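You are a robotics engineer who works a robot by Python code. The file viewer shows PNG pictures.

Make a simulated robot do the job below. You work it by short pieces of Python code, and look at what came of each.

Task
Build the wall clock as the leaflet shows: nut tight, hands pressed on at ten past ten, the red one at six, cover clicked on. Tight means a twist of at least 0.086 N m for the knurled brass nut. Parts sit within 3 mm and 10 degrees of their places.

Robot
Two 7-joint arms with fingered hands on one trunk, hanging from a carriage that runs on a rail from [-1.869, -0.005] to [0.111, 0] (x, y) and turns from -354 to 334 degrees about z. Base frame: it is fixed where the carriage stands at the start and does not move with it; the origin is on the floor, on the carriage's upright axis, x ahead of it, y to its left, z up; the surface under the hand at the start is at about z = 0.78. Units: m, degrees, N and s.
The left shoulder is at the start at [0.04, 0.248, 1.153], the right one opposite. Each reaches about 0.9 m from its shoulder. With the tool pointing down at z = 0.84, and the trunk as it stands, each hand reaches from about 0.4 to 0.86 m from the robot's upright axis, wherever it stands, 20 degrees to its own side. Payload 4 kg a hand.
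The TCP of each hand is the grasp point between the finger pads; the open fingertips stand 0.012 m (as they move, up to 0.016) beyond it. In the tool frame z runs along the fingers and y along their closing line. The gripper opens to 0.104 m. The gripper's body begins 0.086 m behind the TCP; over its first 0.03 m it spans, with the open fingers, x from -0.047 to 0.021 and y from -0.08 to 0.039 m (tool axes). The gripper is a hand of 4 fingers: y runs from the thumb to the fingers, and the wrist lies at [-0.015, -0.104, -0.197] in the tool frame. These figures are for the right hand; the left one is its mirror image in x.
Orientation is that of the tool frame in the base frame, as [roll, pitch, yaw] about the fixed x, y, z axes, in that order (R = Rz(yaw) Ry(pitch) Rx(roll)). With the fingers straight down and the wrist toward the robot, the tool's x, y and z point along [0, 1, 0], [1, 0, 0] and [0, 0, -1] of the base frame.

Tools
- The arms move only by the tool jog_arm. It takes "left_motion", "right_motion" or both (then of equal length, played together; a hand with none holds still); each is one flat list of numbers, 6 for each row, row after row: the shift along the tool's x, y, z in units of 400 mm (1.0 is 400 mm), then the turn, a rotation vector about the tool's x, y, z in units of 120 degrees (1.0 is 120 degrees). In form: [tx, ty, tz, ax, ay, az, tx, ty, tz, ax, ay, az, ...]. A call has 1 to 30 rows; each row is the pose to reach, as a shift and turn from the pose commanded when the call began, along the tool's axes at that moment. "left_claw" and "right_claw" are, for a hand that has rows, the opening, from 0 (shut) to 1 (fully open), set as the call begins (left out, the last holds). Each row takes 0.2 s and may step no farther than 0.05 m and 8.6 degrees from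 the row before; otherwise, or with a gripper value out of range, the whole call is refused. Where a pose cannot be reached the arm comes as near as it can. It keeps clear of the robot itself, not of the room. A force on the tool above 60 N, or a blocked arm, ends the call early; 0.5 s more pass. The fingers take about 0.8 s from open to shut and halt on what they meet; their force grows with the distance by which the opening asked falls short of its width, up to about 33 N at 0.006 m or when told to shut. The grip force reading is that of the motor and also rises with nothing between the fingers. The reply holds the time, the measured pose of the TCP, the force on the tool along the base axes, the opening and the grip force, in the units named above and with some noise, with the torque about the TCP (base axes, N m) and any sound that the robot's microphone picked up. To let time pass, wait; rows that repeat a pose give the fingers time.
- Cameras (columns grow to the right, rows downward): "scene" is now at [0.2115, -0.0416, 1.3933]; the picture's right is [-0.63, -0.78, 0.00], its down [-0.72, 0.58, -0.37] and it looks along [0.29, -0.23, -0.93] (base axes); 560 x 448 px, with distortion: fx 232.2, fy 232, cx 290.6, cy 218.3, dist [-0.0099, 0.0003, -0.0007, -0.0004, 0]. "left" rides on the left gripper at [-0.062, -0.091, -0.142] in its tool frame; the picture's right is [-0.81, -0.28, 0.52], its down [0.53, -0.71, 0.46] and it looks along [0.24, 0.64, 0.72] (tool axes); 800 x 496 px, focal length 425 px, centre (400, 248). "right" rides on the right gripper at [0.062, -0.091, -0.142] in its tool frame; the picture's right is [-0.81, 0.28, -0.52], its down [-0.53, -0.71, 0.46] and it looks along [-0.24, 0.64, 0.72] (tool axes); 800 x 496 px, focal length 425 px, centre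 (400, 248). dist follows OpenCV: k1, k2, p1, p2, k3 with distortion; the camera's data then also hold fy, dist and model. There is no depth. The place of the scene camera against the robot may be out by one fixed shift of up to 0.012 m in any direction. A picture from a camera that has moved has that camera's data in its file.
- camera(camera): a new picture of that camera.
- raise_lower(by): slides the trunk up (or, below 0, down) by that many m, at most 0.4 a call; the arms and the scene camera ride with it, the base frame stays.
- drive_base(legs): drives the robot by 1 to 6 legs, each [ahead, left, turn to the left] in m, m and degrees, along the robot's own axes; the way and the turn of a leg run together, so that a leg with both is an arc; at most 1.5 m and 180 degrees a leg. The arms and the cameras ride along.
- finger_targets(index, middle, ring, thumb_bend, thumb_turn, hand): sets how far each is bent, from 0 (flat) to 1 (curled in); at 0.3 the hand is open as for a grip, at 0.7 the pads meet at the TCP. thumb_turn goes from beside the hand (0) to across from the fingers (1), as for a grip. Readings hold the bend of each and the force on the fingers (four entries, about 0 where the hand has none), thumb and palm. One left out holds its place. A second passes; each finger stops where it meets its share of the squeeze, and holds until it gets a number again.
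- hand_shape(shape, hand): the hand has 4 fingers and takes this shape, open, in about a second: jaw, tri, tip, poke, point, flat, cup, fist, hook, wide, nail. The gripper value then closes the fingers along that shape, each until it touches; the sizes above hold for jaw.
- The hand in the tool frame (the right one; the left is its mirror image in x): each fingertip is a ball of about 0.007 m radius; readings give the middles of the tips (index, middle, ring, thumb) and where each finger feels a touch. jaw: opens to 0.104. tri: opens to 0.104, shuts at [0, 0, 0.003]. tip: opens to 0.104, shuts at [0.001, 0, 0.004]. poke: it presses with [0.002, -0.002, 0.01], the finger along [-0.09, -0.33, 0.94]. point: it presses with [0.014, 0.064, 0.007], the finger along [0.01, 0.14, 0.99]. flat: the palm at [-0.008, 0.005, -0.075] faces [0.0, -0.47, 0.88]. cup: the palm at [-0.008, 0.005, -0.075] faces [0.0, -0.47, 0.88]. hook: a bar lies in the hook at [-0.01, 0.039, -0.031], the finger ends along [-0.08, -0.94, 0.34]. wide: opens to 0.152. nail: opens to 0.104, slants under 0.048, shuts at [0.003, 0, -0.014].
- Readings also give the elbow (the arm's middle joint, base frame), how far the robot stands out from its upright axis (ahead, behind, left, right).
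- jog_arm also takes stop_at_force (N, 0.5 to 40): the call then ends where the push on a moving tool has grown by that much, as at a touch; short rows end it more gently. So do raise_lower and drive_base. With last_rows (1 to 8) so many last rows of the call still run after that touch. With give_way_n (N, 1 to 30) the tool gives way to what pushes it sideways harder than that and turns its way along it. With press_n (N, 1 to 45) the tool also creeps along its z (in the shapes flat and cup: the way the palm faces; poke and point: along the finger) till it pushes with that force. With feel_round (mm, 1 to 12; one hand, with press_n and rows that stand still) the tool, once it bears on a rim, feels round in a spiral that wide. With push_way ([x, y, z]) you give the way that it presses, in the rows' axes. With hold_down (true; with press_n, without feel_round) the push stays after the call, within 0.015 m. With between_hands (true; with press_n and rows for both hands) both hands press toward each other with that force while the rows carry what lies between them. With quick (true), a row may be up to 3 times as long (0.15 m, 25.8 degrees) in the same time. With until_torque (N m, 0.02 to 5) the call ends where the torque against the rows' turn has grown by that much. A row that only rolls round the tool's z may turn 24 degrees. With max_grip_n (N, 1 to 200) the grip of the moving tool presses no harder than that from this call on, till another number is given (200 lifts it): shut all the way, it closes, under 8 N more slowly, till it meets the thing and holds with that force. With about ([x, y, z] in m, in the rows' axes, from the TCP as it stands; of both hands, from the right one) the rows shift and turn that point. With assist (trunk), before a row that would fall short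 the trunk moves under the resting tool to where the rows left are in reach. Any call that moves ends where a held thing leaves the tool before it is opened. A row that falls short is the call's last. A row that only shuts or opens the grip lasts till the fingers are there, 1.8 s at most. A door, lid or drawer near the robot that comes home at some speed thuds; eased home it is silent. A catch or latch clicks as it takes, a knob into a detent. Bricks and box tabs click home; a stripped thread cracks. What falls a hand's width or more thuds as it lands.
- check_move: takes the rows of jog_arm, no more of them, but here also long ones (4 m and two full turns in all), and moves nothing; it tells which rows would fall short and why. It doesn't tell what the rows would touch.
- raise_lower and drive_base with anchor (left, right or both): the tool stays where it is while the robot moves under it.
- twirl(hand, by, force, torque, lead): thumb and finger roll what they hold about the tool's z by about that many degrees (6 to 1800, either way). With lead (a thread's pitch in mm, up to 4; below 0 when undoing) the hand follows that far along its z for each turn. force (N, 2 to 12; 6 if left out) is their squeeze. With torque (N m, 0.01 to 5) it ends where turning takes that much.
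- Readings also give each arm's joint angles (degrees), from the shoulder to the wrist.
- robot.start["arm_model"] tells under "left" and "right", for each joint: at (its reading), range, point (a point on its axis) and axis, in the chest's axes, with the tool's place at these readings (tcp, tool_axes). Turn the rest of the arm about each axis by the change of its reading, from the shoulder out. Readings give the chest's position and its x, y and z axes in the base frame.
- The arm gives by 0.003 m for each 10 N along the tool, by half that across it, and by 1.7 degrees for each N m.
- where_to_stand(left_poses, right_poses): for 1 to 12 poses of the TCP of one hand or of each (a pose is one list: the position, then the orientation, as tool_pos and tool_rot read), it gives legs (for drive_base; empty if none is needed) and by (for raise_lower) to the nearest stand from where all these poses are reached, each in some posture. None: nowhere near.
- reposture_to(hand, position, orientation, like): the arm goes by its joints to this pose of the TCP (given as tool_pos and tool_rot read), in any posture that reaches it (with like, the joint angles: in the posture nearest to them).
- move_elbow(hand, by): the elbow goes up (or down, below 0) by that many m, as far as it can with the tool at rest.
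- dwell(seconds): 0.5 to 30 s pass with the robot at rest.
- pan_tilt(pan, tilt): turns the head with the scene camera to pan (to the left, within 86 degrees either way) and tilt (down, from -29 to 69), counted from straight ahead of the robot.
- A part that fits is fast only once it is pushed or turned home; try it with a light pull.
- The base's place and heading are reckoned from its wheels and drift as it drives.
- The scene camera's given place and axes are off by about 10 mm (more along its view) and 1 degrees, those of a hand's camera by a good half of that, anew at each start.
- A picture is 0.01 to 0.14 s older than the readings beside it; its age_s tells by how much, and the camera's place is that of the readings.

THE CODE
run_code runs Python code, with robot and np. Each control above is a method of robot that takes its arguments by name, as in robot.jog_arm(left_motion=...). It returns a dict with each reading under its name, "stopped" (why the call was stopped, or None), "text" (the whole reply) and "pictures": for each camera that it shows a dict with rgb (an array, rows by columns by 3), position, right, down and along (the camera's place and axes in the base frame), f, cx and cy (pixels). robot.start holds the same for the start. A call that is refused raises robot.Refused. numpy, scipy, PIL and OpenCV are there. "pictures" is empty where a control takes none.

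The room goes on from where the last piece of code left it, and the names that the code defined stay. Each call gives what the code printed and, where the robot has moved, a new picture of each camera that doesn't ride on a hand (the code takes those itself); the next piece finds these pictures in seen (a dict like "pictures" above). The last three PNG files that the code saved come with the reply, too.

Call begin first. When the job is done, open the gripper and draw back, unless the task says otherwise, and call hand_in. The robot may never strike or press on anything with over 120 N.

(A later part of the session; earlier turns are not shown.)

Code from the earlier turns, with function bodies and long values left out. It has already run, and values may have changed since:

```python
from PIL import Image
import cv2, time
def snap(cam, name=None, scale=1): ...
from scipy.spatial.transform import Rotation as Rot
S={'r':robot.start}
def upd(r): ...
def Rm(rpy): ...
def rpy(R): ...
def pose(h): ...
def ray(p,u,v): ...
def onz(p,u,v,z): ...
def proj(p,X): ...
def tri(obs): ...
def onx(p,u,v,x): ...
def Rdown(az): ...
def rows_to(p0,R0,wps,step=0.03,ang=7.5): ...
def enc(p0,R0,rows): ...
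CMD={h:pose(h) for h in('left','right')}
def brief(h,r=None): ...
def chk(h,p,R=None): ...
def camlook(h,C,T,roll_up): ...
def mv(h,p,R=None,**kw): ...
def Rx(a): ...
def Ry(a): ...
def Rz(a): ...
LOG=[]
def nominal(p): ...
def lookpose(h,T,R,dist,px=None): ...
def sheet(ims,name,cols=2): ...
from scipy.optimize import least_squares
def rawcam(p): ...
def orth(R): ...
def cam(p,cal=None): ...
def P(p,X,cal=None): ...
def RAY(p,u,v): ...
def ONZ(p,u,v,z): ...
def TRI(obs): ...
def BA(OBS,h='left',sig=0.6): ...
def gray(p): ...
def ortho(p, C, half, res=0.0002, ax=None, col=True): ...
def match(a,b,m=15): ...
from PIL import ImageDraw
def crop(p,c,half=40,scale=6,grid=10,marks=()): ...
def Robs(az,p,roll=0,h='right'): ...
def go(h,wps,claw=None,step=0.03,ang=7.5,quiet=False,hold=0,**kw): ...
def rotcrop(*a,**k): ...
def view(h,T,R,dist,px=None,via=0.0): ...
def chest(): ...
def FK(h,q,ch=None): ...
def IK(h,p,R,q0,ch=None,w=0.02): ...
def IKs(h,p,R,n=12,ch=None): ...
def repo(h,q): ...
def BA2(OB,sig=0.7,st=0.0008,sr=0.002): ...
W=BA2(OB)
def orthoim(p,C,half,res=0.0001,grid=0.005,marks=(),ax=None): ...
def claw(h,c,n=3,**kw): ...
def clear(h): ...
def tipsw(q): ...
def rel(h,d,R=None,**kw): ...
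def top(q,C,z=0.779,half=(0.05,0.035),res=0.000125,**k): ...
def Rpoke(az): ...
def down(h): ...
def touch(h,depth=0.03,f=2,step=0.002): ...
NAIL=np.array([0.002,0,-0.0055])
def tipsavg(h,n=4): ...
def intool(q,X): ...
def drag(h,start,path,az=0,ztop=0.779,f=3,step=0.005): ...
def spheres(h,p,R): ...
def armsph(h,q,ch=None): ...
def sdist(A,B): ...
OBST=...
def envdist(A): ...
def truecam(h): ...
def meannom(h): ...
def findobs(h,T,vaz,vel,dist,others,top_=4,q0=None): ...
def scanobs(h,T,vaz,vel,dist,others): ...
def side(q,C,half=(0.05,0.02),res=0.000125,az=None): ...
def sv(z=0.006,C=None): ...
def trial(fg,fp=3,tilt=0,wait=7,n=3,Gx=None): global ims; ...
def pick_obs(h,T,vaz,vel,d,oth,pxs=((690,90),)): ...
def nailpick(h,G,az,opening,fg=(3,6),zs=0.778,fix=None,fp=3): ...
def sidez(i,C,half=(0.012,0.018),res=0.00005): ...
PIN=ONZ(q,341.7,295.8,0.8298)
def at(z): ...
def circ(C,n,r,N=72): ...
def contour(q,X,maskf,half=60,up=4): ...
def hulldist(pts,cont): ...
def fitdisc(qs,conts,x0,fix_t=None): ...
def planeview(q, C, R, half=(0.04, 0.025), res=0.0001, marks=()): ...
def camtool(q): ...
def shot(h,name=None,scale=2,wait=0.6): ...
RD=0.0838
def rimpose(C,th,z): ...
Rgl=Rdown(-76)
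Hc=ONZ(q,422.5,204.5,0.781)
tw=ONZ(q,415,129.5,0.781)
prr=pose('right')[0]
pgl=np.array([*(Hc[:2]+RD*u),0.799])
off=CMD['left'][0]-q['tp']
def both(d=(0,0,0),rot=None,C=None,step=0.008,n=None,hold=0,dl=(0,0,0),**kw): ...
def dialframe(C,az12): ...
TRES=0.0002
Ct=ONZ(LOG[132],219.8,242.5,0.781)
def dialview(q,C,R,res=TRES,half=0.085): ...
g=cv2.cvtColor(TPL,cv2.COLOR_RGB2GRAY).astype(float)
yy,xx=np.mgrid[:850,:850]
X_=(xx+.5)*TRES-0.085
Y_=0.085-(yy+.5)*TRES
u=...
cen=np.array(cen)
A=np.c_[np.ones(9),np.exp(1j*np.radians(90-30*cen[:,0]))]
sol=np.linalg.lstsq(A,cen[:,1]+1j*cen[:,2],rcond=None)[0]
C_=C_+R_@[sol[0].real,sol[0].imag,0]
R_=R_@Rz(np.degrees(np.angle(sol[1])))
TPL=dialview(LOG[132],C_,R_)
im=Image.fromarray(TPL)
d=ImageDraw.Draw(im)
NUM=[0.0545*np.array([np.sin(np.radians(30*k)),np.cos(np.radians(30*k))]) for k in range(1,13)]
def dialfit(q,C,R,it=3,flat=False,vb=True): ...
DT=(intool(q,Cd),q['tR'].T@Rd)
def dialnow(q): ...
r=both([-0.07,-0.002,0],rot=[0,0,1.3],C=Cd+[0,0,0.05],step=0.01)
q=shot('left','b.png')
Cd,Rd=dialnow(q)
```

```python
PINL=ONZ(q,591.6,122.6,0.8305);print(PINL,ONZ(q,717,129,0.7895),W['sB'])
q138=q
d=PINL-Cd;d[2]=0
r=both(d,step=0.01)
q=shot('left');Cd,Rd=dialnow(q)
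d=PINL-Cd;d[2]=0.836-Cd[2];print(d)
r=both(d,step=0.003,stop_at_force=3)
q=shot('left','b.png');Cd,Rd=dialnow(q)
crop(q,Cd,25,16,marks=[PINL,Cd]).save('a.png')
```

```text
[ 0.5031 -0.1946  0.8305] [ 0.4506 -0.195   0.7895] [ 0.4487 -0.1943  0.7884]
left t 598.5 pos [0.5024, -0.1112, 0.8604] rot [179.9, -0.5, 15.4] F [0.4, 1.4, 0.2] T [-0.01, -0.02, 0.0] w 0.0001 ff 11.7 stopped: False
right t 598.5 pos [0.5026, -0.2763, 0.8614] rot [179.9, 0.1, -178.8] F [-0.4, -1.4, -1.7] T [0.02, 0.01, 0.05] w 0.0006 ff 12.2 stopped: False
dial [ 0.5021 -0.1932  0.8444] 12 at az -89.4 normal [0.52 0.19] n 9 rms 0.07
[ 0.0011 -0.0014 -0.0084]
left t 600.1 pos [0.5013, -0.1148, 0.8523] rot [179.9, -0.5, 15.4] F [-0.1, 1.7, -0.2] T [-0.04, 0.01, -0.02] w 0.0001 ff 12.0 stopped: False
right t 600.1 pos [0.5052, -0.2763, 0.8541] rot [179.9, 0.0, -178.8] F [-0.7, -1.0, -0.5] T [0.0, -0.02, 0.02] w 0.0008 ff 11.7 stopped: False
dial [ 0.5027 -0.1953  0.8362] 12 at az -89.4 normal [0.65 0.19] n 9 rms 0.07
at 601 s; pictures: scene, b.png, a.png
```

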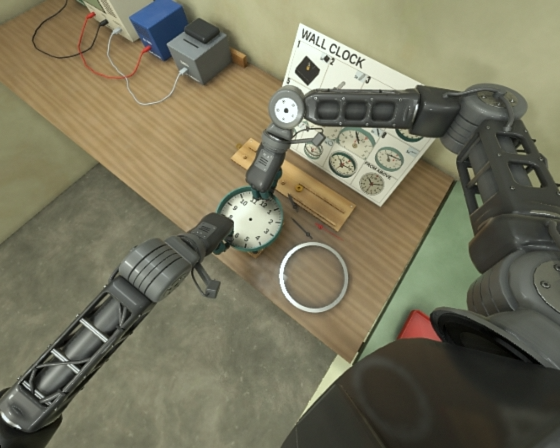

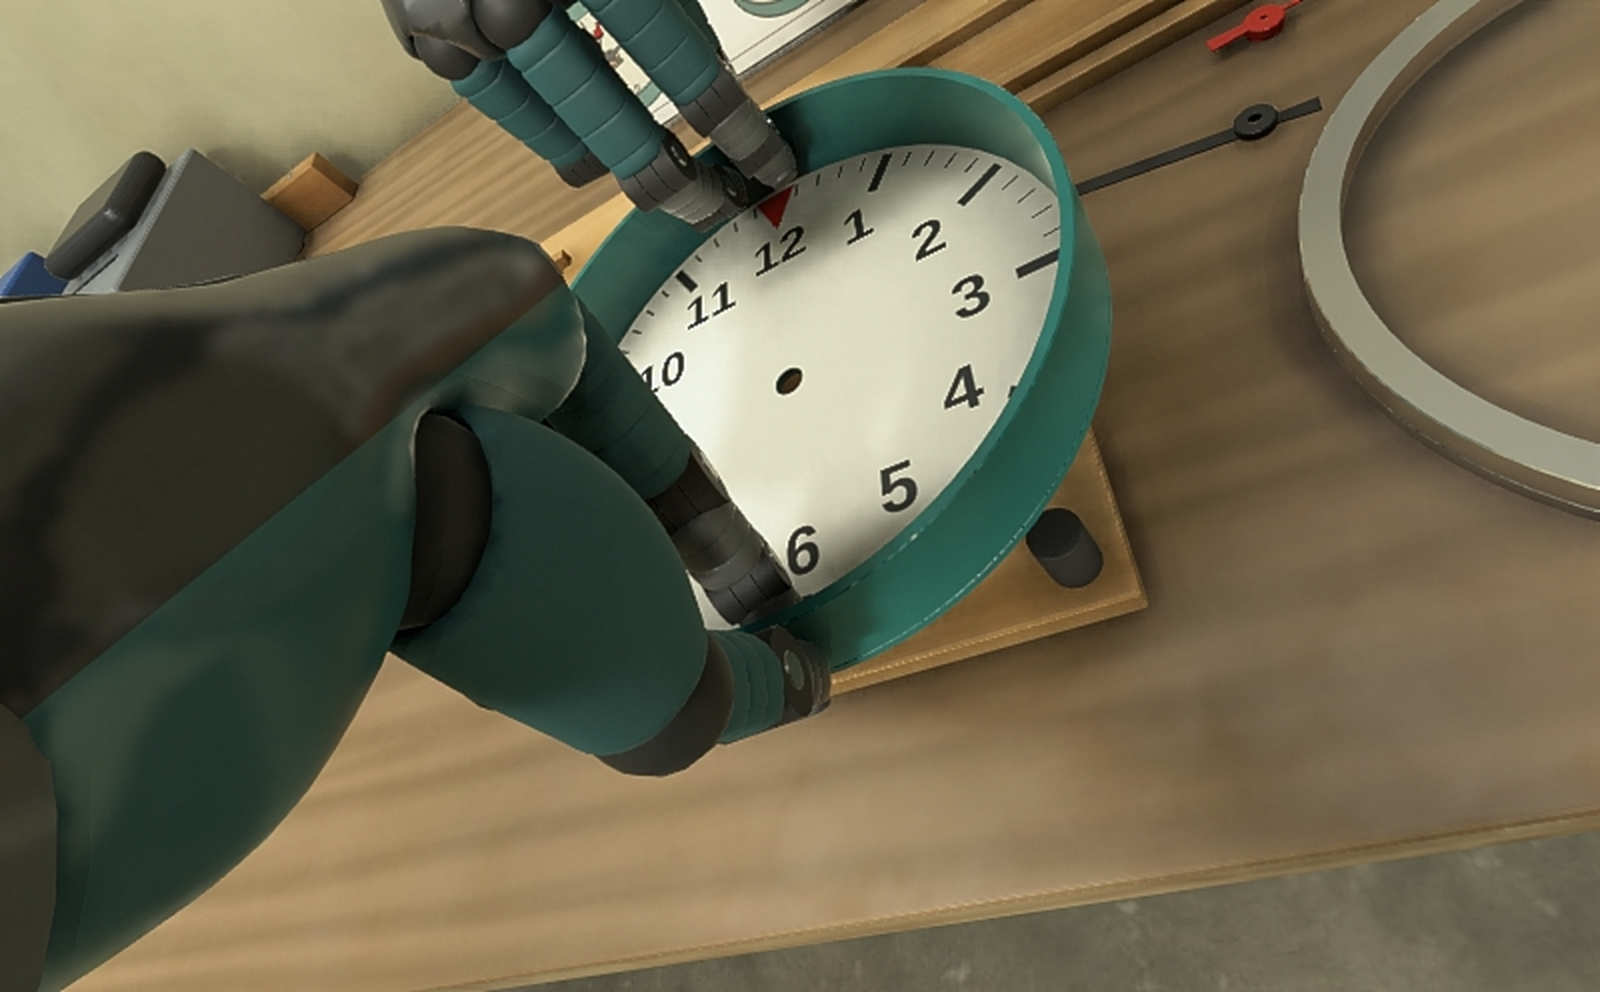

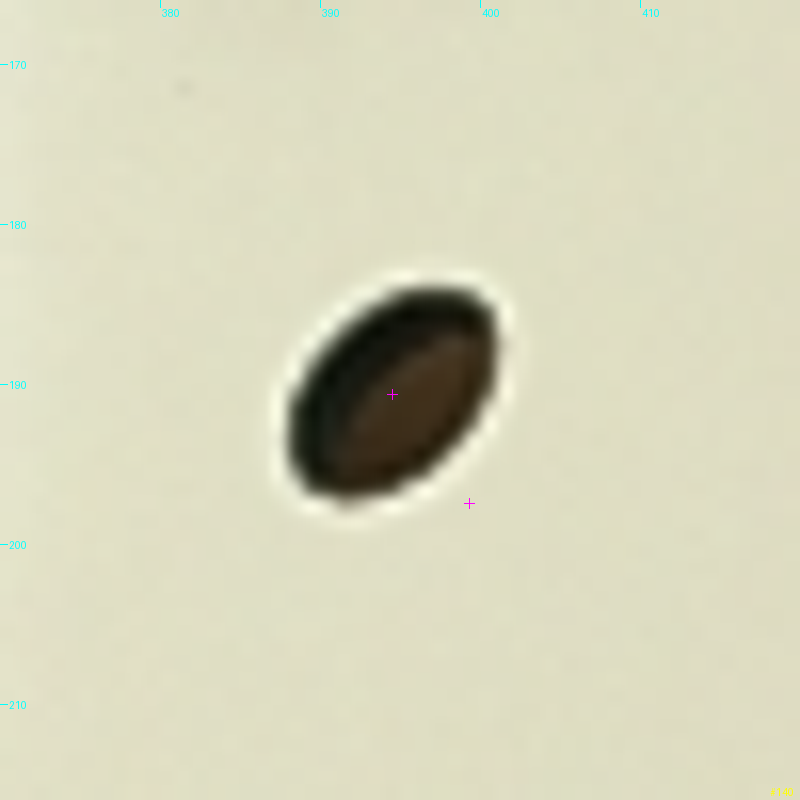

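```python
r=both([0,0.0005,-0.0085],step=0.0015,stop_at_force=2.5)
q=shot('left');Cd,Rd=dialnow(q)
crop(q,Cd,25,16,marks=[PINL,Cd]).save('a.png');print(S['r']['left_mean force'],S['r']['right_mean force'])
```

```text
left t 602.3 pos [0.5039, -0.1135, 0.8427] rot [179.9, -0.5, 15.4] F [1.0, 0.6, -0.1] T [-0.02, -0.01, -0.01] w 0.0001 ff 12.1 stopped: False
right t 602.3 pos [0.5043, -0.2773, 0.8451] rot [179.8, 0.1, -178.8] F [0.2, -0.3, -0.7] T [-0.01, -0.02, 0.02] w 0.0009 ff 12.4 stopped: False
dial [ 0.5022 -0.1954  0.8277] 12 at az -90.2 normal [0.44 0.19] n 9 rms 0.06
[0.05, 0.25, -0.25] [0.08, -0.18, -0.59]
at 603 s; pictures: scene, a.png
```

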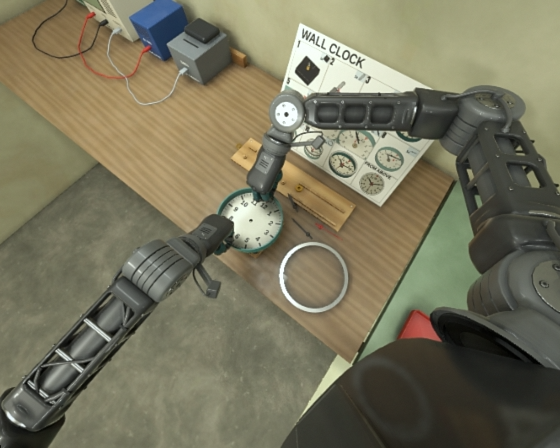

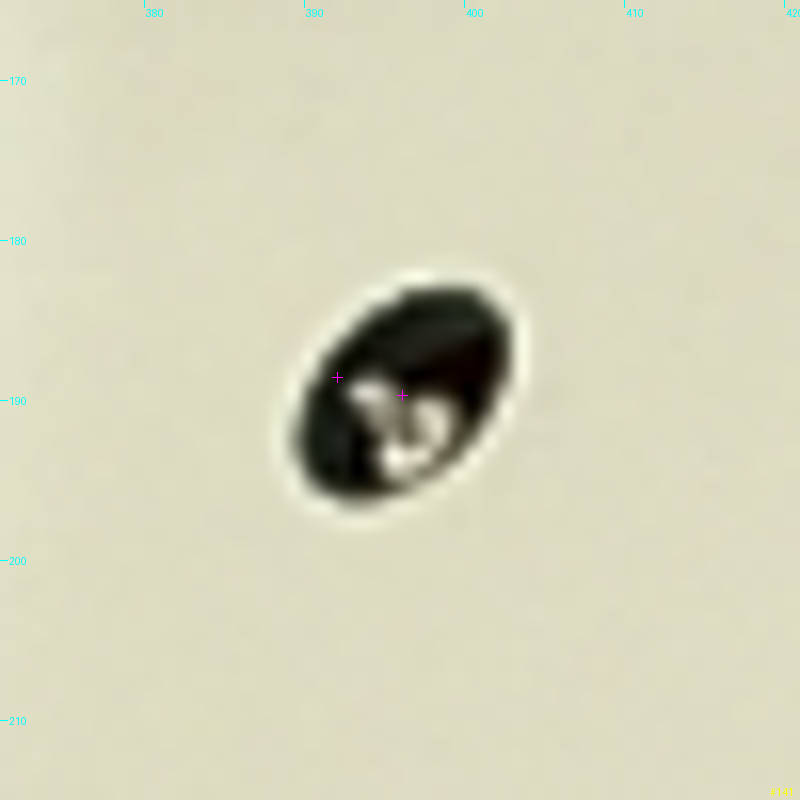

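```python
pin=ONZ(q,394,189.5,0.8305);print(pin-Cd)
r=both([0.0002,0.001,-0.006],step=0.0015,stop_at_force=2.5)
q=shot('left');Cd,Rd=dialnow(q);a=crop(q,Cd,25,14,marks=[Cd]);print(S['r']['left_mean force'],S['r']['right_mean force'])
if not r['stopped']:
    r=both([0,0,-0.013],step=0.0015,stop_at_force=2.5)
q=shot('left');Cd,Rd=dialnow(q);b=crop(q,Cd,25,14,marks=[Cd]);print(S['r']['left_mean force'],S['r']['right_mean force'])
sheet([a,b],'a.png')
```

```text
[-0.0003  0.002   0.0028]
left t 604.5 pos [0.5037, -0.1132, 0.8368] rot [179.9, -0.5, 15.4] F [-0.2, 0.8, -0.3] T [-0.06, -0.05, 0.01] w 0.0001 ff 11.8 stopped: False
right t 604.5 pos [0.5036, -0.2761, 0.8389] rot [179.9, 0.1, -178.8] F [-0.3, -1.6, -0.3] T [-0.02, 0.01, 0.08] w 0.0009 ff 12.1 stopped: False
dial [ 0.5015 -0.1946  0.8203] 12 at az -90.2 normal [0.22 0.57] n 9 rms 0.07
[0.39, 0.88, -0.39] [0.15, -1.02, -0.76]
  !! ["stopped in row 9 (left hand): the force on the tool changed by as much as was asked; the commanded pose now lies on the row's line, as far along as the tool got"]
left t 607.5 pos [0.504, -0.1124, 0.8263] rot [179.9, -0.5, 15.5] F [0.3, 1.7, -0.7] T [-0.01, -0.01, 0.03] w 0.0001 ff 11.9 stopped: True
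right t 607.5 pos [0.5035, -0.2765, 0.828] rot [179.8, 0.1, -178.8] F [0.2, -2.4, 0.1] T [0.05, 0.0, -0.02] w 0.0013 ff 12.3 stopped: True
dial [ 0.5026 -0.1933  0.8123] 12 at az -94.3 normal [ 0.64 -0.73] n 8 rms 0.04
[0.27, 2.2, -0.69] [-0.14, -2.09, -0.57]
at 608 s; pictures: scene, a.png
```

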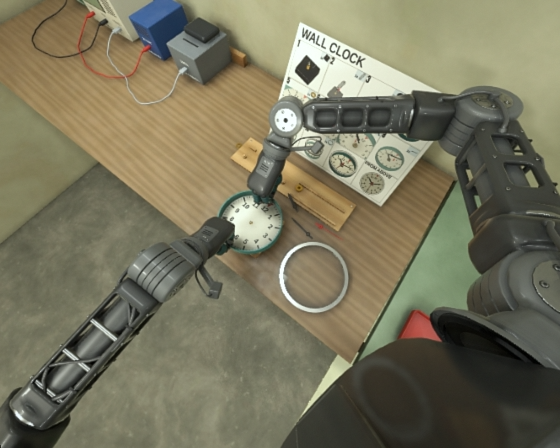

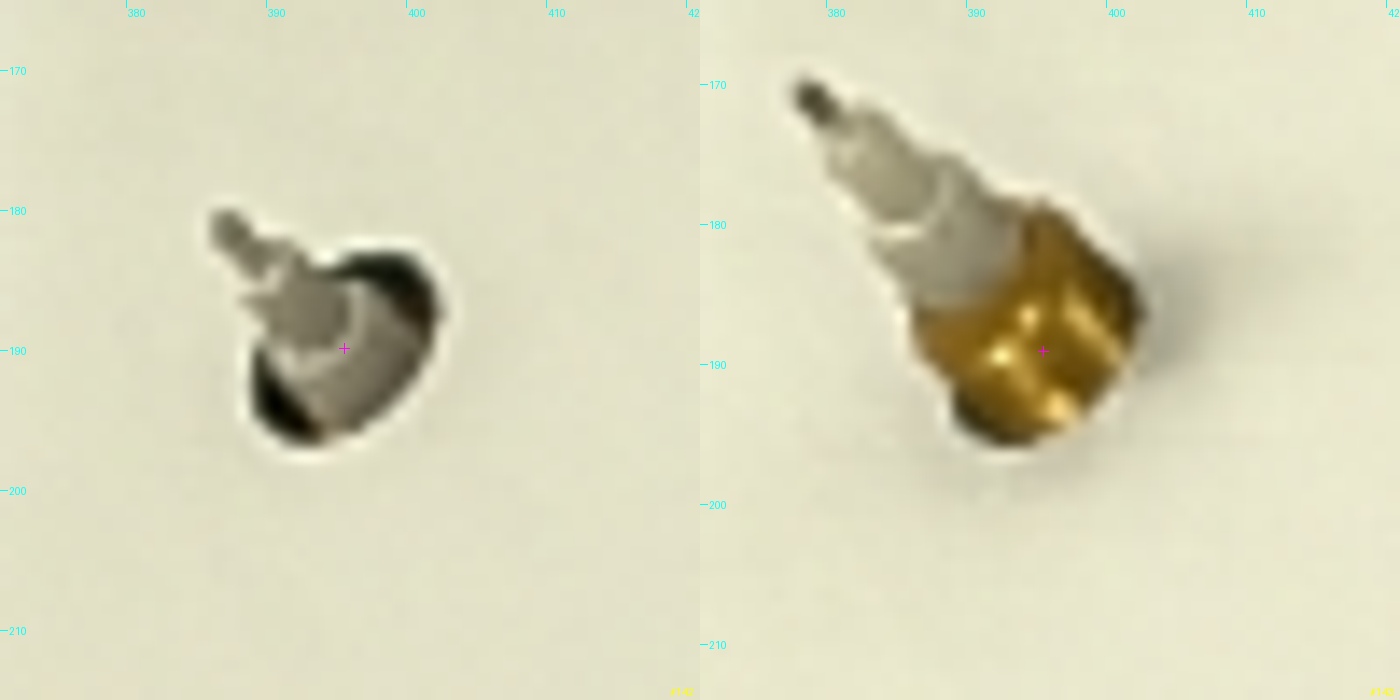

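```python
r=both([0,0,0],rot=[0,0,4.3],C=Cd,n=4)
r=both([0,0,-0.005],step=0.001,stop_at_force=3)
q=shot('left','b.png');Cd,Rd=dialfit(q,Cd,dialframe(Cd,-90)[1]);print(S['r']['left_mean force'],S['r']['right_mean force'])
```

```text
left t 609.3 pos [0.4978, -0.1123, 0.8261] rot [179.8, -0.5, 19.6] F [-0.9, 3.0, -0.7] T [-0.03, 0.0, 0.02] w 0.0001 ff 12.0 stopped: False
right t 609.3 pos [0.5104, -0.2773, 0.828] rot [179.8, 0.3, -174.5] F [1.0, -1.6, -0.2] T [0.03, 0.02, 0.03] w 0.001 ff 12.2 stopped: False
  !! ["stopped in row 5 (right hand): the force on the tool changed by as much as was asked; the commanded pose now lies on the row's line, as far along as the tool got"]
left t 610.8 pos [0.4967, -0.113, 0.8253] rot [179.8, -0.5, 19.6] F [-1.0, 0.0, -0.1] T [0.01, 0.0, 0.03] w 0.0001 ff 11.9 stopped: True
right t 610.8 pos [0.5104, -0.2761, 0.8268] rot [179.8, 0.3, -174.5] F [-0.8, 0.3, -0.3] T [0.01, -0.04, 0.03] w 0.0019 ff 12.0 stopped: True
dial [ 0.5029 -0.1936  0.8122] 12 at az -89.9 normal [ 0.4  -0.61] n 8 rms 0.05
[-0.06, 0.43, -0.86] [0.28, -0.24, -0.65]
at 611 s; pictures: scene, b.png
```

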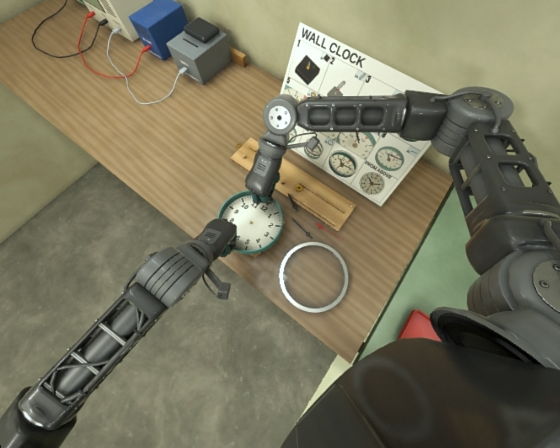

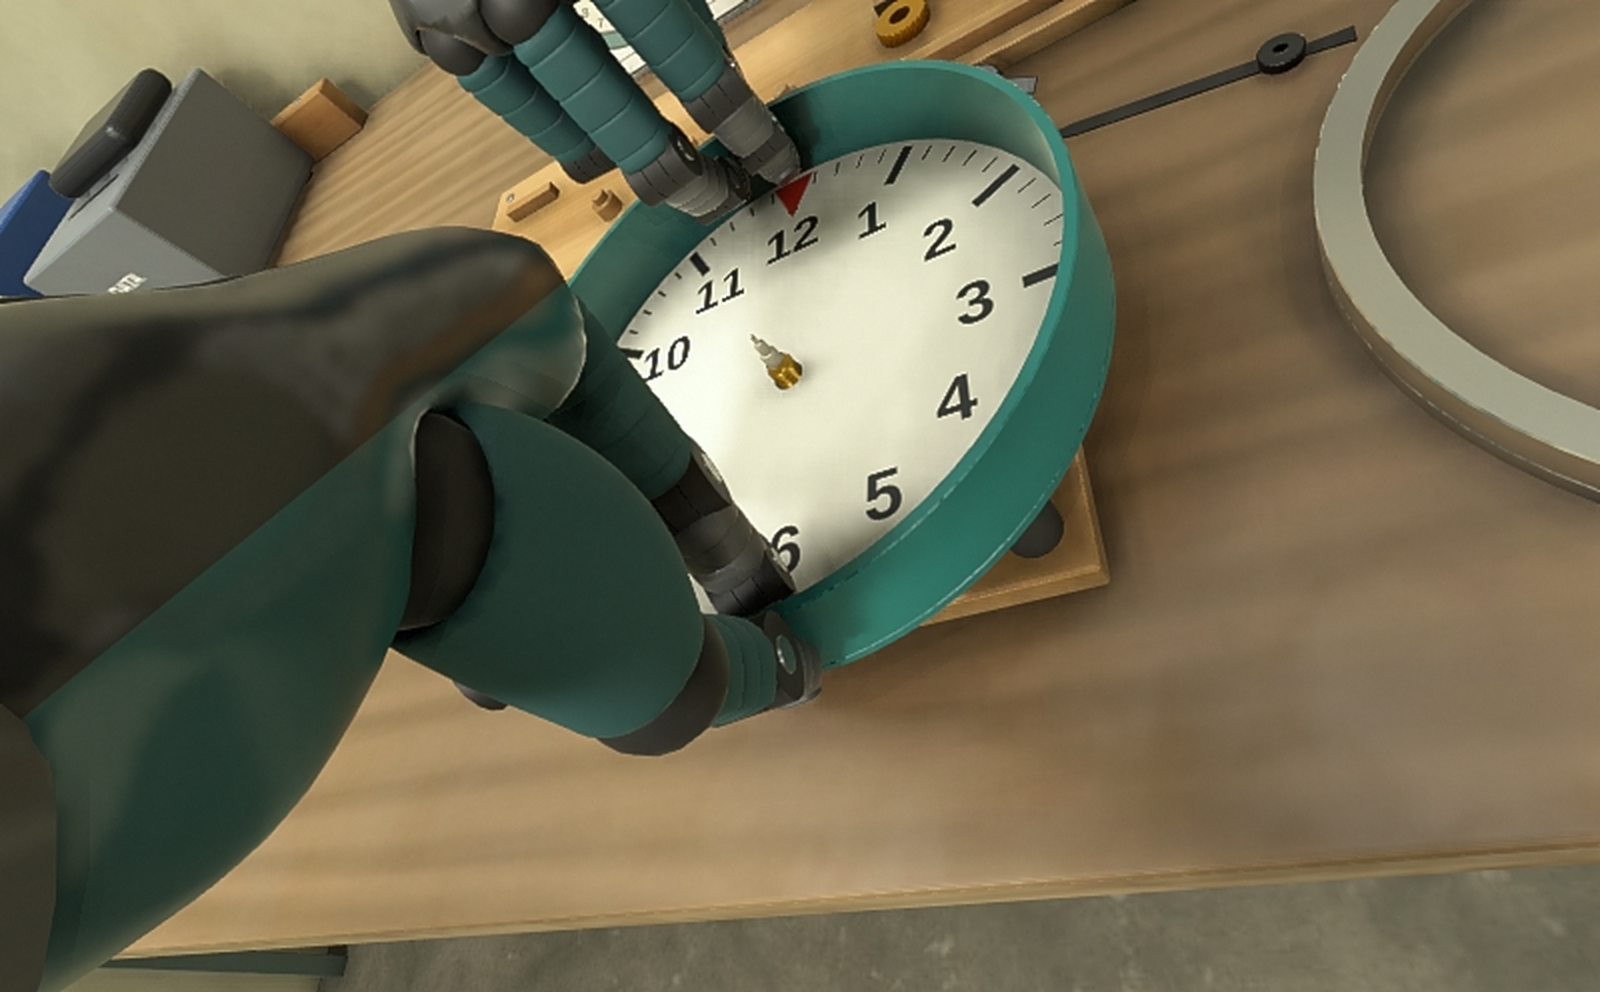

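```python
r=both([0,0,0],n=1,hold=3,left_claw=0.25,right_claw=0.25)
r=both([0,0,0.04],step=0.008)
q=shot('left');Cd,Rd=dialfit(q,Cd,Rd)
go('left',[(CMD['left'][0]+[0.05,0.10,0.06],Rdown(-60))],quiet=True);clear('left')
upd(robot.hand_shape(shape='nail',hand='right'));claw('right',0.28)
mv('right',[0.60,-0.30,0.88],Rdown(30),quiet=True)
BW=np.array([0.715,-0.379,0.7795]);ims=[]
qa=view('right',BW,Rdown(30),0.23,(290,260));clear('right')
top(qa,BW,z=0.7795).save('a.png');Image.fromarray(qa['rgb']).save('b.png')
```

```text
left t 613.2 pos [0.4967, -0.1128, 0.8256] rot [179.8, -0.5, 19.6] F [-0.6, 0.0, -0.4] T [0.02, -0.03, 0.01] w 0.029 ff 0.1 stopped: False
right t 613.2 pos [0.5105, -0.2764, 0.827] rot [179.9, 0.3, -174.5] F [1.0, 0.4, 0.6] T [-0.01, -0.02, 0.0] w 0.0249 ff 0.1 stopped: False
left t 614.6 pos [0.4975, -0.1124, 0.8658] rot [179.8, -0.5, 19.6] F [0.4, 0.3, -0.4] T [0.02, -0.04, -0.01] w 0.029 ff 0.1 stopped: False
right t 614.6 pos [0.5102, -0.2761, 0.8668] rot [179.9, 0.3, -174.5] F [0.6, 0.1, 0.6] T [0.0, 0.03, 0.01] w 0.025 ff 0.0 stopped: False
dial [ 0.5022 -0.1927  0.8101] 12 at az -90.1 normal [-0.14 -0.03] n 10 rms 0.06
left q [65.0, 54.2, -66.3, 129.2, 65.2, -67.7, 26.1] elbow [0.445 0.426 1.059] leaflet dist 0.652 min z 1.059
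146 [ 0.7133 -0.4387  0.8339] [75.2, 42.0, -80.9, 60.3, 100.2, -51.5, -33.2] [0.2802, -0.498, 1.0736]
right q [75.2, 42.0, -80.9, 60.3, 100.2, -51.5, -33.2] elbow [ 0.281 -0.5    1.073] leaflet dist 0.124 min z 1.031
at 625 s; pictures: scene, a.png, b.png
```

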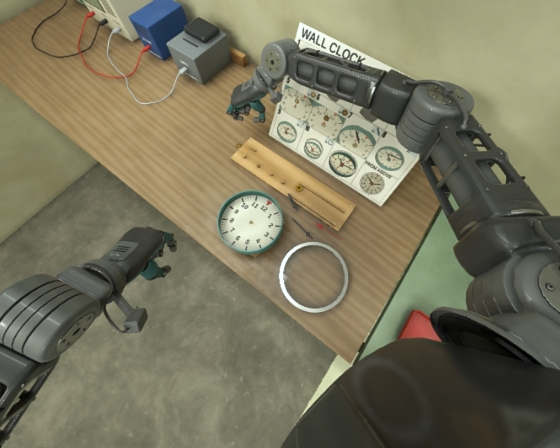

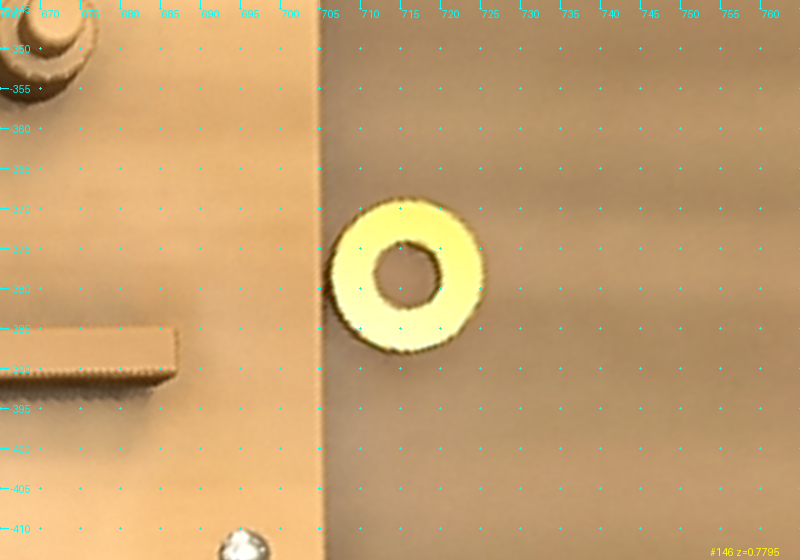

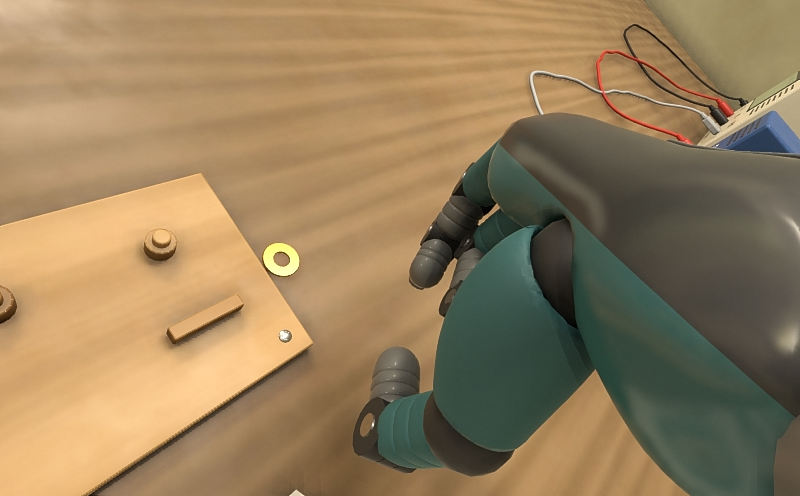

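```python
OBST['dial']=(0.5015,-0.194,0.087,0.836)
mv('right',[0.715,-0.385,0.85],Rdown(0),quiet=True)
a=drag('right',[0.7165,-0.3783],[(0.012,0.02),(0.012,0.085)],f=2.5);clear('right')
mv('right',[0.72,-0.33,0.83],Rdown(0),quiet=True)
q=shot('right');b=top(q,[0.725,-0.31],z=0.7795,half=(0.07,0.05),res=0.000175)
sheet([a,b],'a.png')
```

```text
!! ["stopped in row 6 (right hand): the force on the tool changed by as much as was asked; the commanded pose now lies on the row's line, as far along as the tool got"]
right t 632.0 pos [0.7151, -0.3805, 0.79] rot [162.4, 0.2, 89.6] F [-0.2, 0.9, -0.4] T [-0.04, 0.01, 0.01] w 0.0 ff 0.1 stopped: True
right t 637.3 pos [0.7255, -0.2961, 0.7906] rot [162.4, 0.2, 89.6] F [0.4, 0.1, 1.9] T [-0.02, 0.02, 0.05] w 0.0 ff 0.0 stopped: None
right q [68.7, 42.0, -84.4, 92.7, 27.8, -44.2, 60.6] elbow [ 0.273 -0.498  1.045] leaflet dist 0.137 min z 0.988
at 641 s; pictures: scene, a.png
```

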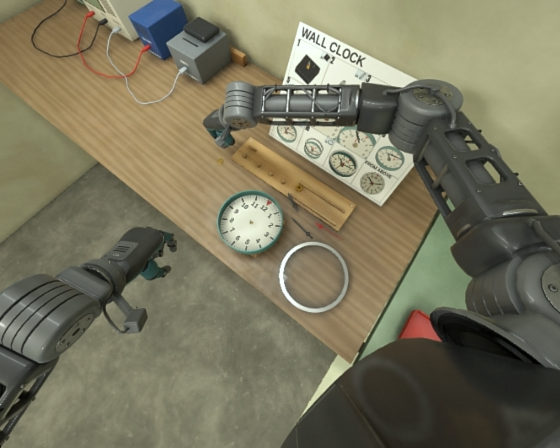

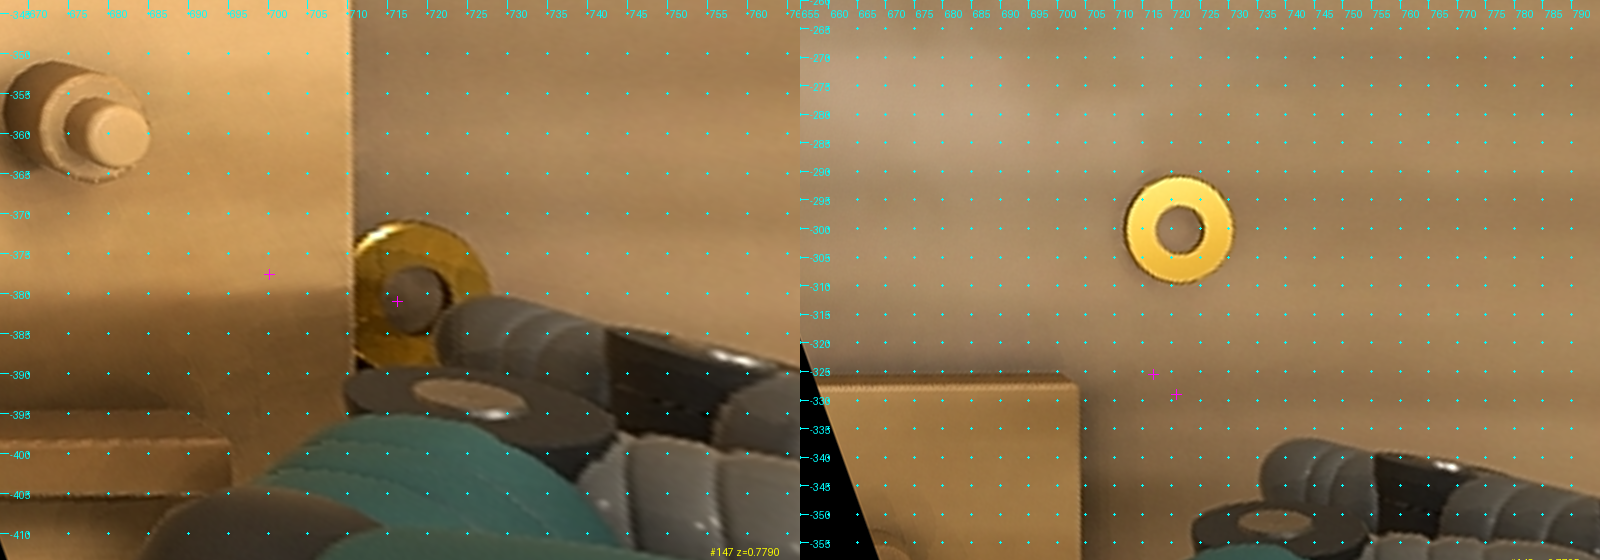

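```python
a=drag('right',[0.7215,-0.300],[(-0.062,0.082)],f=2.5)
upd(robot.hand_shape(shape='nail',hand='right'));claw('right',0.26,max_grip_n=10)
mv('right',[0.665,-0.235,0.815],Rdown(10),quiet=True)
q=shot('right');b=top(q,[0.66,-0.22],z=0.7795)
sheet([a,b],'a.png')
```

```text
!! ["stopped in row 4 (right hand): the force on the tool changed by as much as was asked; the commanded pose now lies on the row's line, as far along as the tool got"]
right t 644.7 pos [0.7213, -0.3019, 0.7908] rot [161.9, -0.2, 90.2] F [0.7, -0.6, 0.0] T [0.0, -0.01, 0.01] w 0.0 ff 0.0 stopped: True
right t 650.8 pos [0.6596, -0.2203, 0.7906] rot [161.8, -0.2, 90.1] F [0.2, 0.2, 2.5] T [0.0, 0.0, 0.02] w 0.0 ff 0.0 stopped: None
at 657 s; pictures: scene, a.png
```

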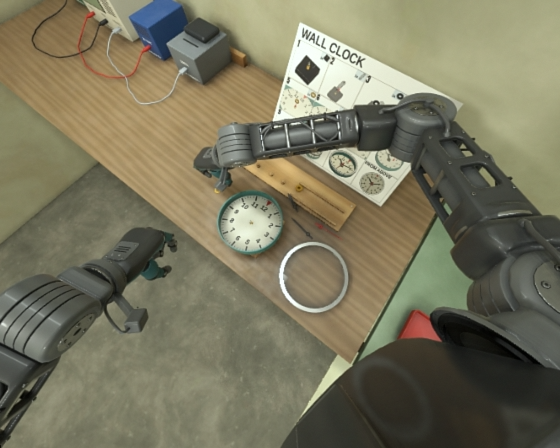

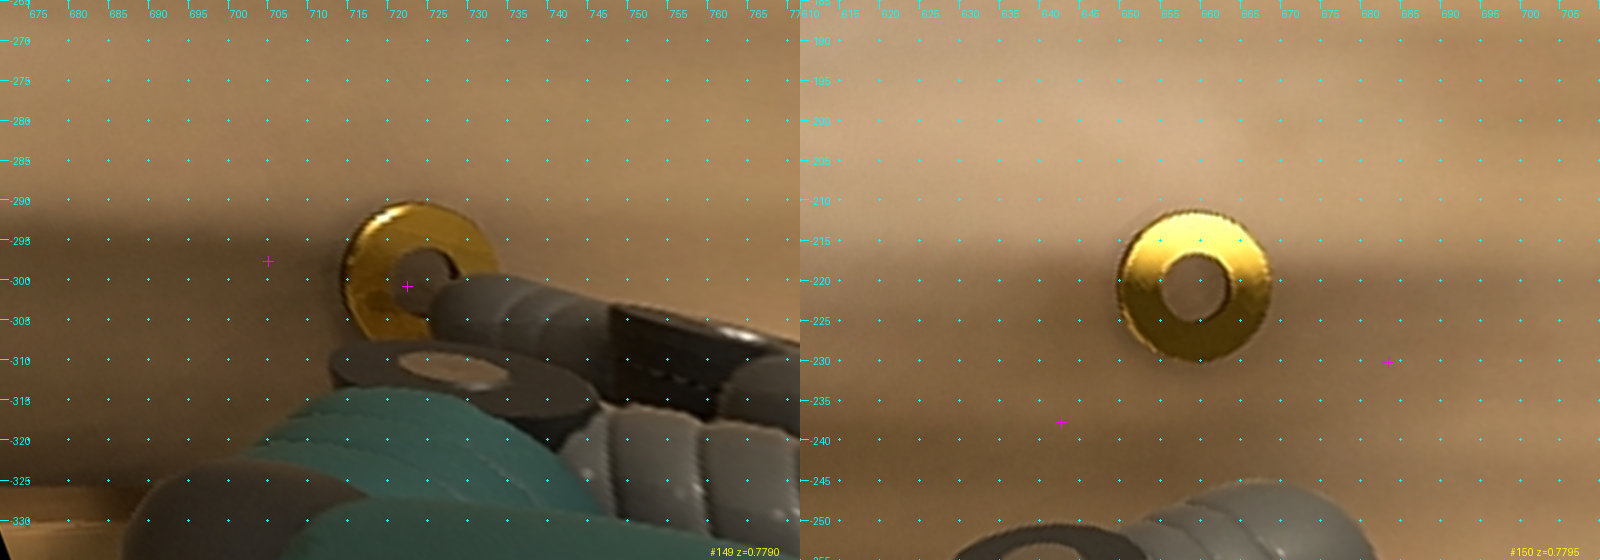

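```python
Rp=Rdown(20);HOLE=np.array([0.0025,-0.002,-0.0055]);Gc=np.array([0.6597,-0.2208,0.778])
go('right',[([0.655,-0.222,0.842],Rp),(at(0.8465),None),(at(0.838),None)],step=0.03);clear('right')
q=shot('right','b.png');Cd,Rd=dialfit(q,*dialframe([0.5015,-0.1945,0.811],-90))
print(q['tp']+q['tR']@HOLE)
crop(q,PIN,40,10,marks=[PIN,Cd]).save('a.png')
```

```text
right t 659.6 pos [0.5025, -0.1972, 0.8312] rot [180.0, 0.5, 110.1] F [0.5, 1.4, 0.1] T [-0.01, -0.01, 0.0] w 0.0274 ff 0.0 stopped: None
right q [69.4, 55.0, -88.0, 129.1, 43.8, -59.5, 49.3] elbow [ 0.214 -0.539  1.064] leaflet dist 0.118 min z 1.029
dial [ 0.5026 -0.1964  0.8099] 12 at az -90.3 normal [-0.38  0.23] n 7 rms 0.10
[ 0.5001 -0.1973  0.8364]
at 660 s; pictures: scene, b.png, a.png
```

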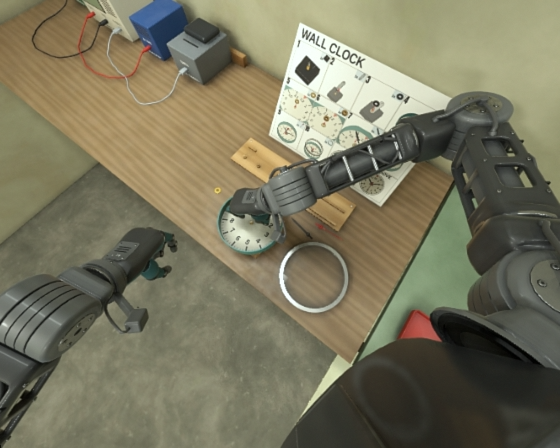

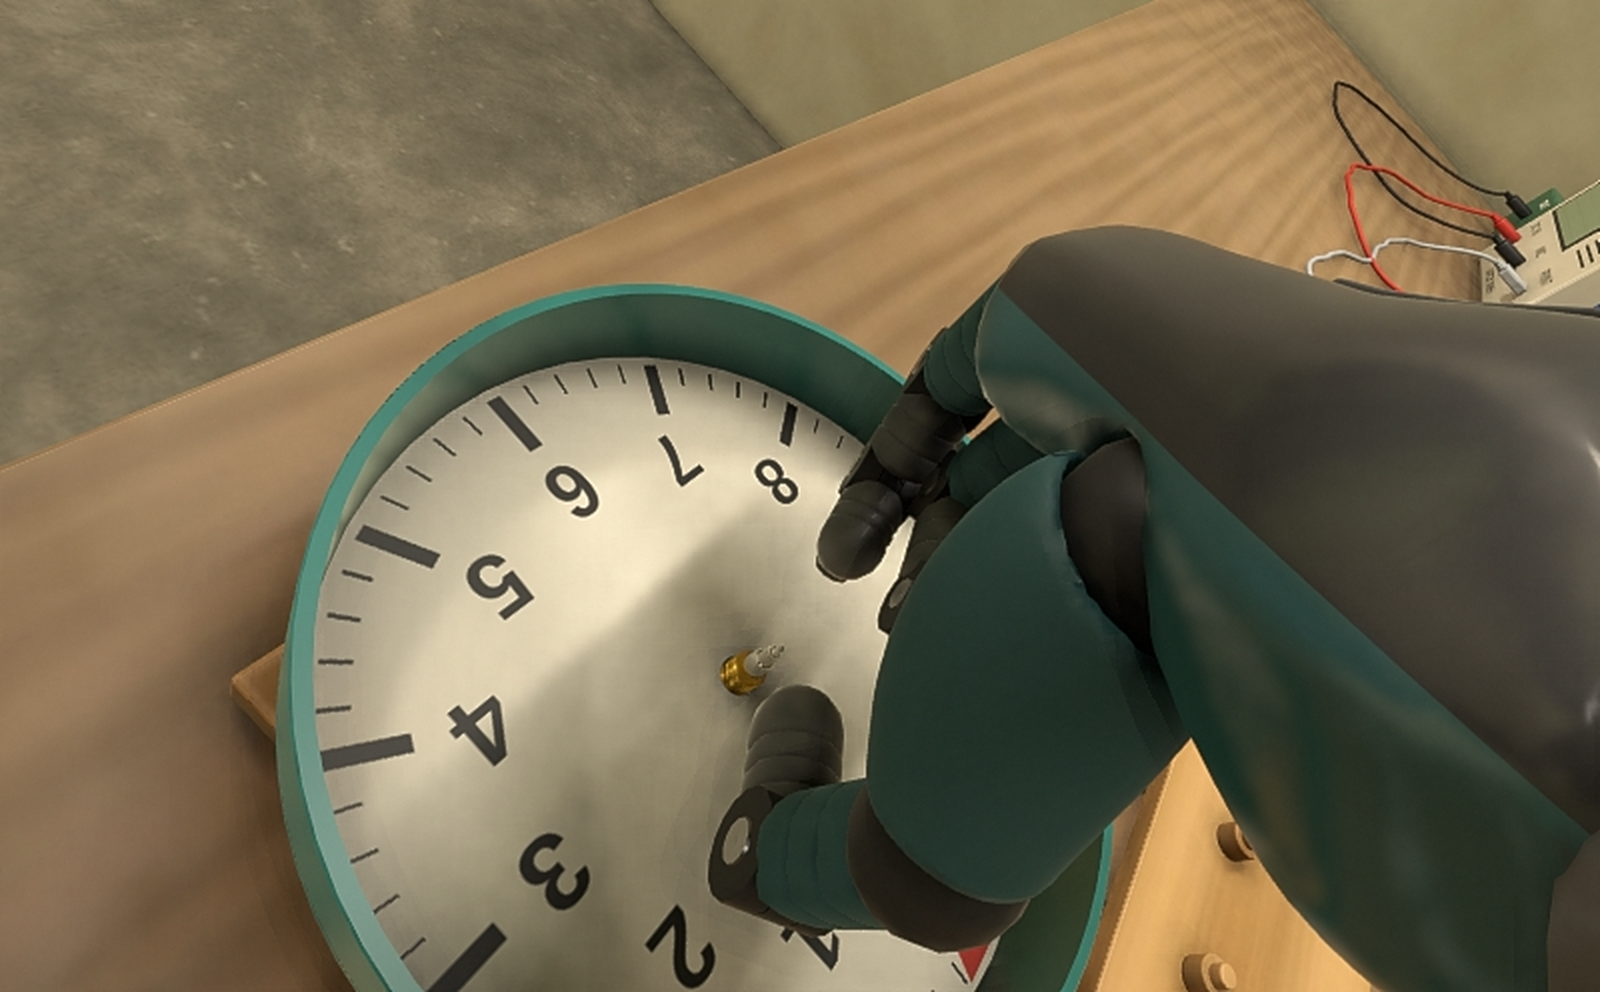

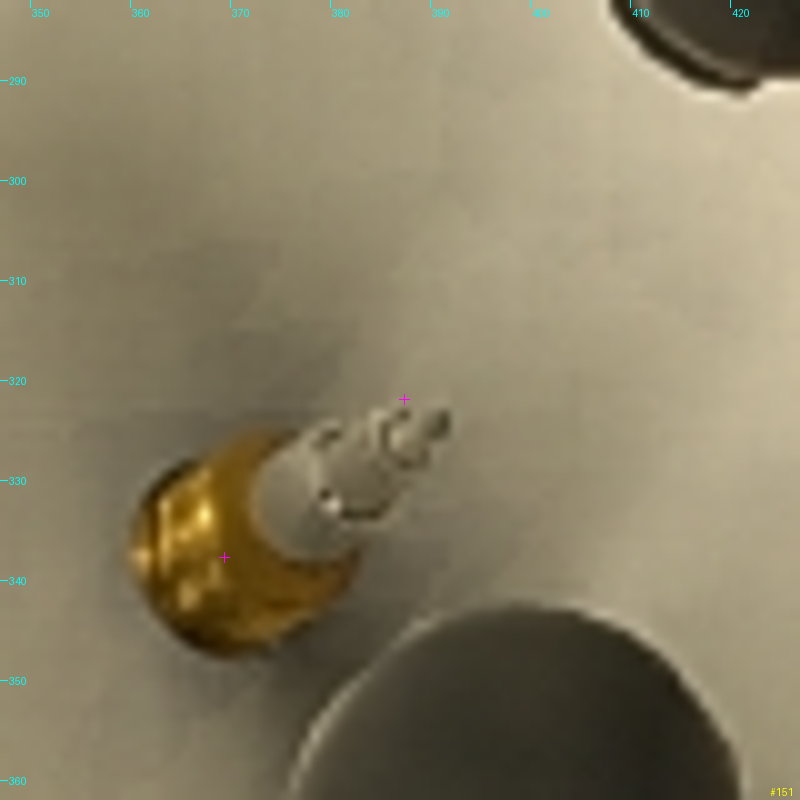

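```python
print(ONZ(q,390.8,324.2,Cd[2]+0.0195));PIN=np.array([0.502,-0.1962,0.8295])
go('right',[(at(0.85),None),([0.655,-0.222,0.845],None)],quiet=True)
oth=[np.r_[spheres('right',Gc+[0,0,dz],Rp),armsph('right',S['r']['right_joint angles'])] for dz in(0,0.07)]
op=pick_obs('left',Gc+[0,0,0.004],-75,8,0.2,oth)
upd(robot.hand_shape(shape='nail',hand='left'));claw('left',0.1)
go('left',[(op[0]+[0,0.13,0.05],op[1]),(op[0],None)]);clear('left')
mv('right',Gc-Rp@NAIL+[0,0,0.006],Rp,step=0.012)
q=shot('right');ims=[top(q,Gc,z=0.7795,half=(0.04,0.02),res=0.0001)];sv();sheet(ims,'a.png');print(tipsw(q),q['tp']+q['tR']@NAIL)
```

```text
[ 0.502  -0.1964  0.8294]
env 0.034 oth 0.026 [ 0.754 -0.13   0.844] [123. -31.  38.] cam [ 0.608 -0.029  0.81 ] [ 32.  28. -50.  86.  35.   4. -24.] 0.0
left t 668.7 pos [0.7548, -0.1269, 0.8429] rot [123.5, -30.6, 38.0] F [0.4, 1.0, -0.3] T [0.01, 0.0, 0.02] w 0.0116 ff 0.0 stopped: None
left q [29.6, 26.4, -46.4, 86.7, -1.6, 2.8, 9.6] elbow [0.387 0.313 0.888] leaflet dist 0.526 min z 0.870
right t 670.3 pos [0.6594, -0.2235, 0.7777] rot [-179.8, 0.4, 110.2] F [0.5, -0.1, 0.2] T [0.03, 0.01, -0.01] w 0.0274 ff 0.0 stopped: None
[array([ 0.6784, -0.2144,  0.7922]), array([ 0.6393, -0.2289,  0.7932])] [ 0.6588 -0.2219  0.7837]
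at 672 s; pictures: scene, a.png
```

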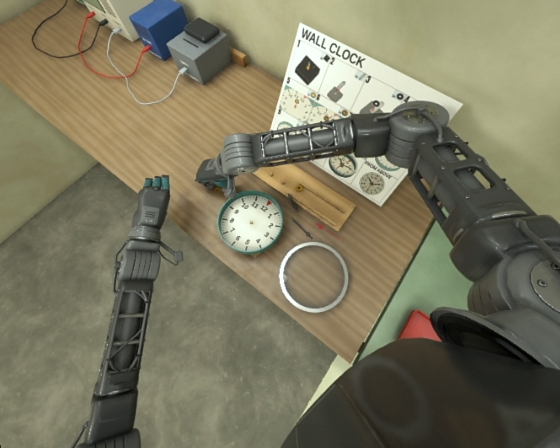

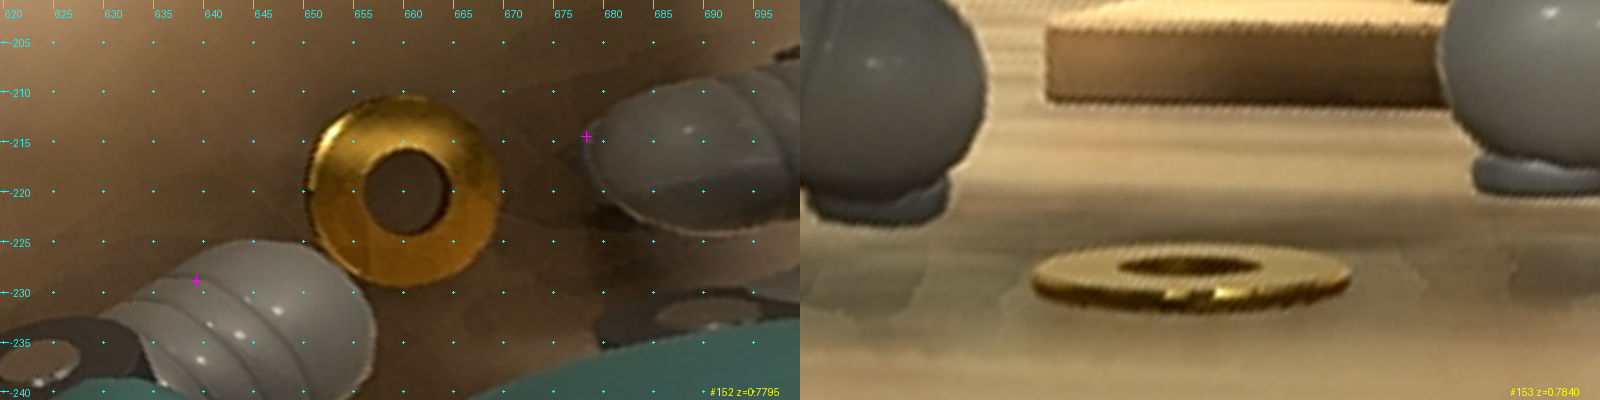

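```python
def aim(h,q,X,want):
    e=intool(q,X)-[want[0],want[1],0];e[2]=0;d=q['tR']@e;d[2]=0;print('shift',d*1000);return d
rel('right',aim('right',q,[0.6602,-0.220,0.7795],(0.0028,-0.001)),quiet=True)
touch('right',0.012)
r=go('right',[CMD['right']],hold=2,press_n=3,quiet=True);print(r['right_finger forces'])
for f in (3,6,9):
    r=go('right',[CMD['right']],claw=0.0,hold=7,press_n=3,max_grip_n=f,quiet=True);print('w',r['right_grip_width'],r['right_finger forces'])
q=shot('right');ims=[top(q,Gc,z=0.7795,half=(0.04,0.02),res=0.0001)];sv()
t0=S['r']['t']
r=rel('right',[0,0,0.005],step=0.003);p0,R0=CMD['right']
for k in range(4):
    if S['r']['right_grip_width']<0.008:break
    r=go('right',[(p0+[0.004,0,0.002],R0),(p0+[0,0.004,0.002],R0),(p0,R0)],step=0.003,quiet=True);print(r['t']-t0,r['right_grip_width'],r['right_finger forces']);sv()
sheet(ims,'a.png')
```

```text
shift [2.5968 1.4799 0.    ]
  !! ["stopped in row 5 (right hand): the force on the tool changed by as much as was asked; the commanded pose now lies on the row's line, as far along as the tool got"]
right t 673.6 pos [0.6612, -0.2209, 0.7733] rot [-179.9, 0.3, 110.2] F [1.0, 0.2, 2.2] T [-0.01, -0.04, 0.01] w 0.0276 ff 0.1 stopped: True
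[2.5, 0.0, 0.0, 0.1, 0.0, 0.1]
w 0.0039 [1.1, 0.1, 0.0, 0.0, 0.5, 0.0]
w 0.002 [0.0, 0.0, 0.1, 0.0, 0.0, 0.0]
w 0.0001 [0.0, 0.0, 0.0, 0.0, 0.0, 0.0]
  !! ['stopped in row 2 (right hand): the held thing left the tool; the commanded pose is now the measured one']
right t 683.3 pos [0.6633, -0.2217, 0.7761] rot [-179.8, 0.4, 110.1] F [-0.9, 0.5, 0.0] T [-0.02, 0.0, 0.01] w 0.0001 ff 9.0 stopped: stopped in row 2 (right hand): the held thing left the tool; the commanded pose is now the measured one
at 683 s; pictures: scene, a.png
```

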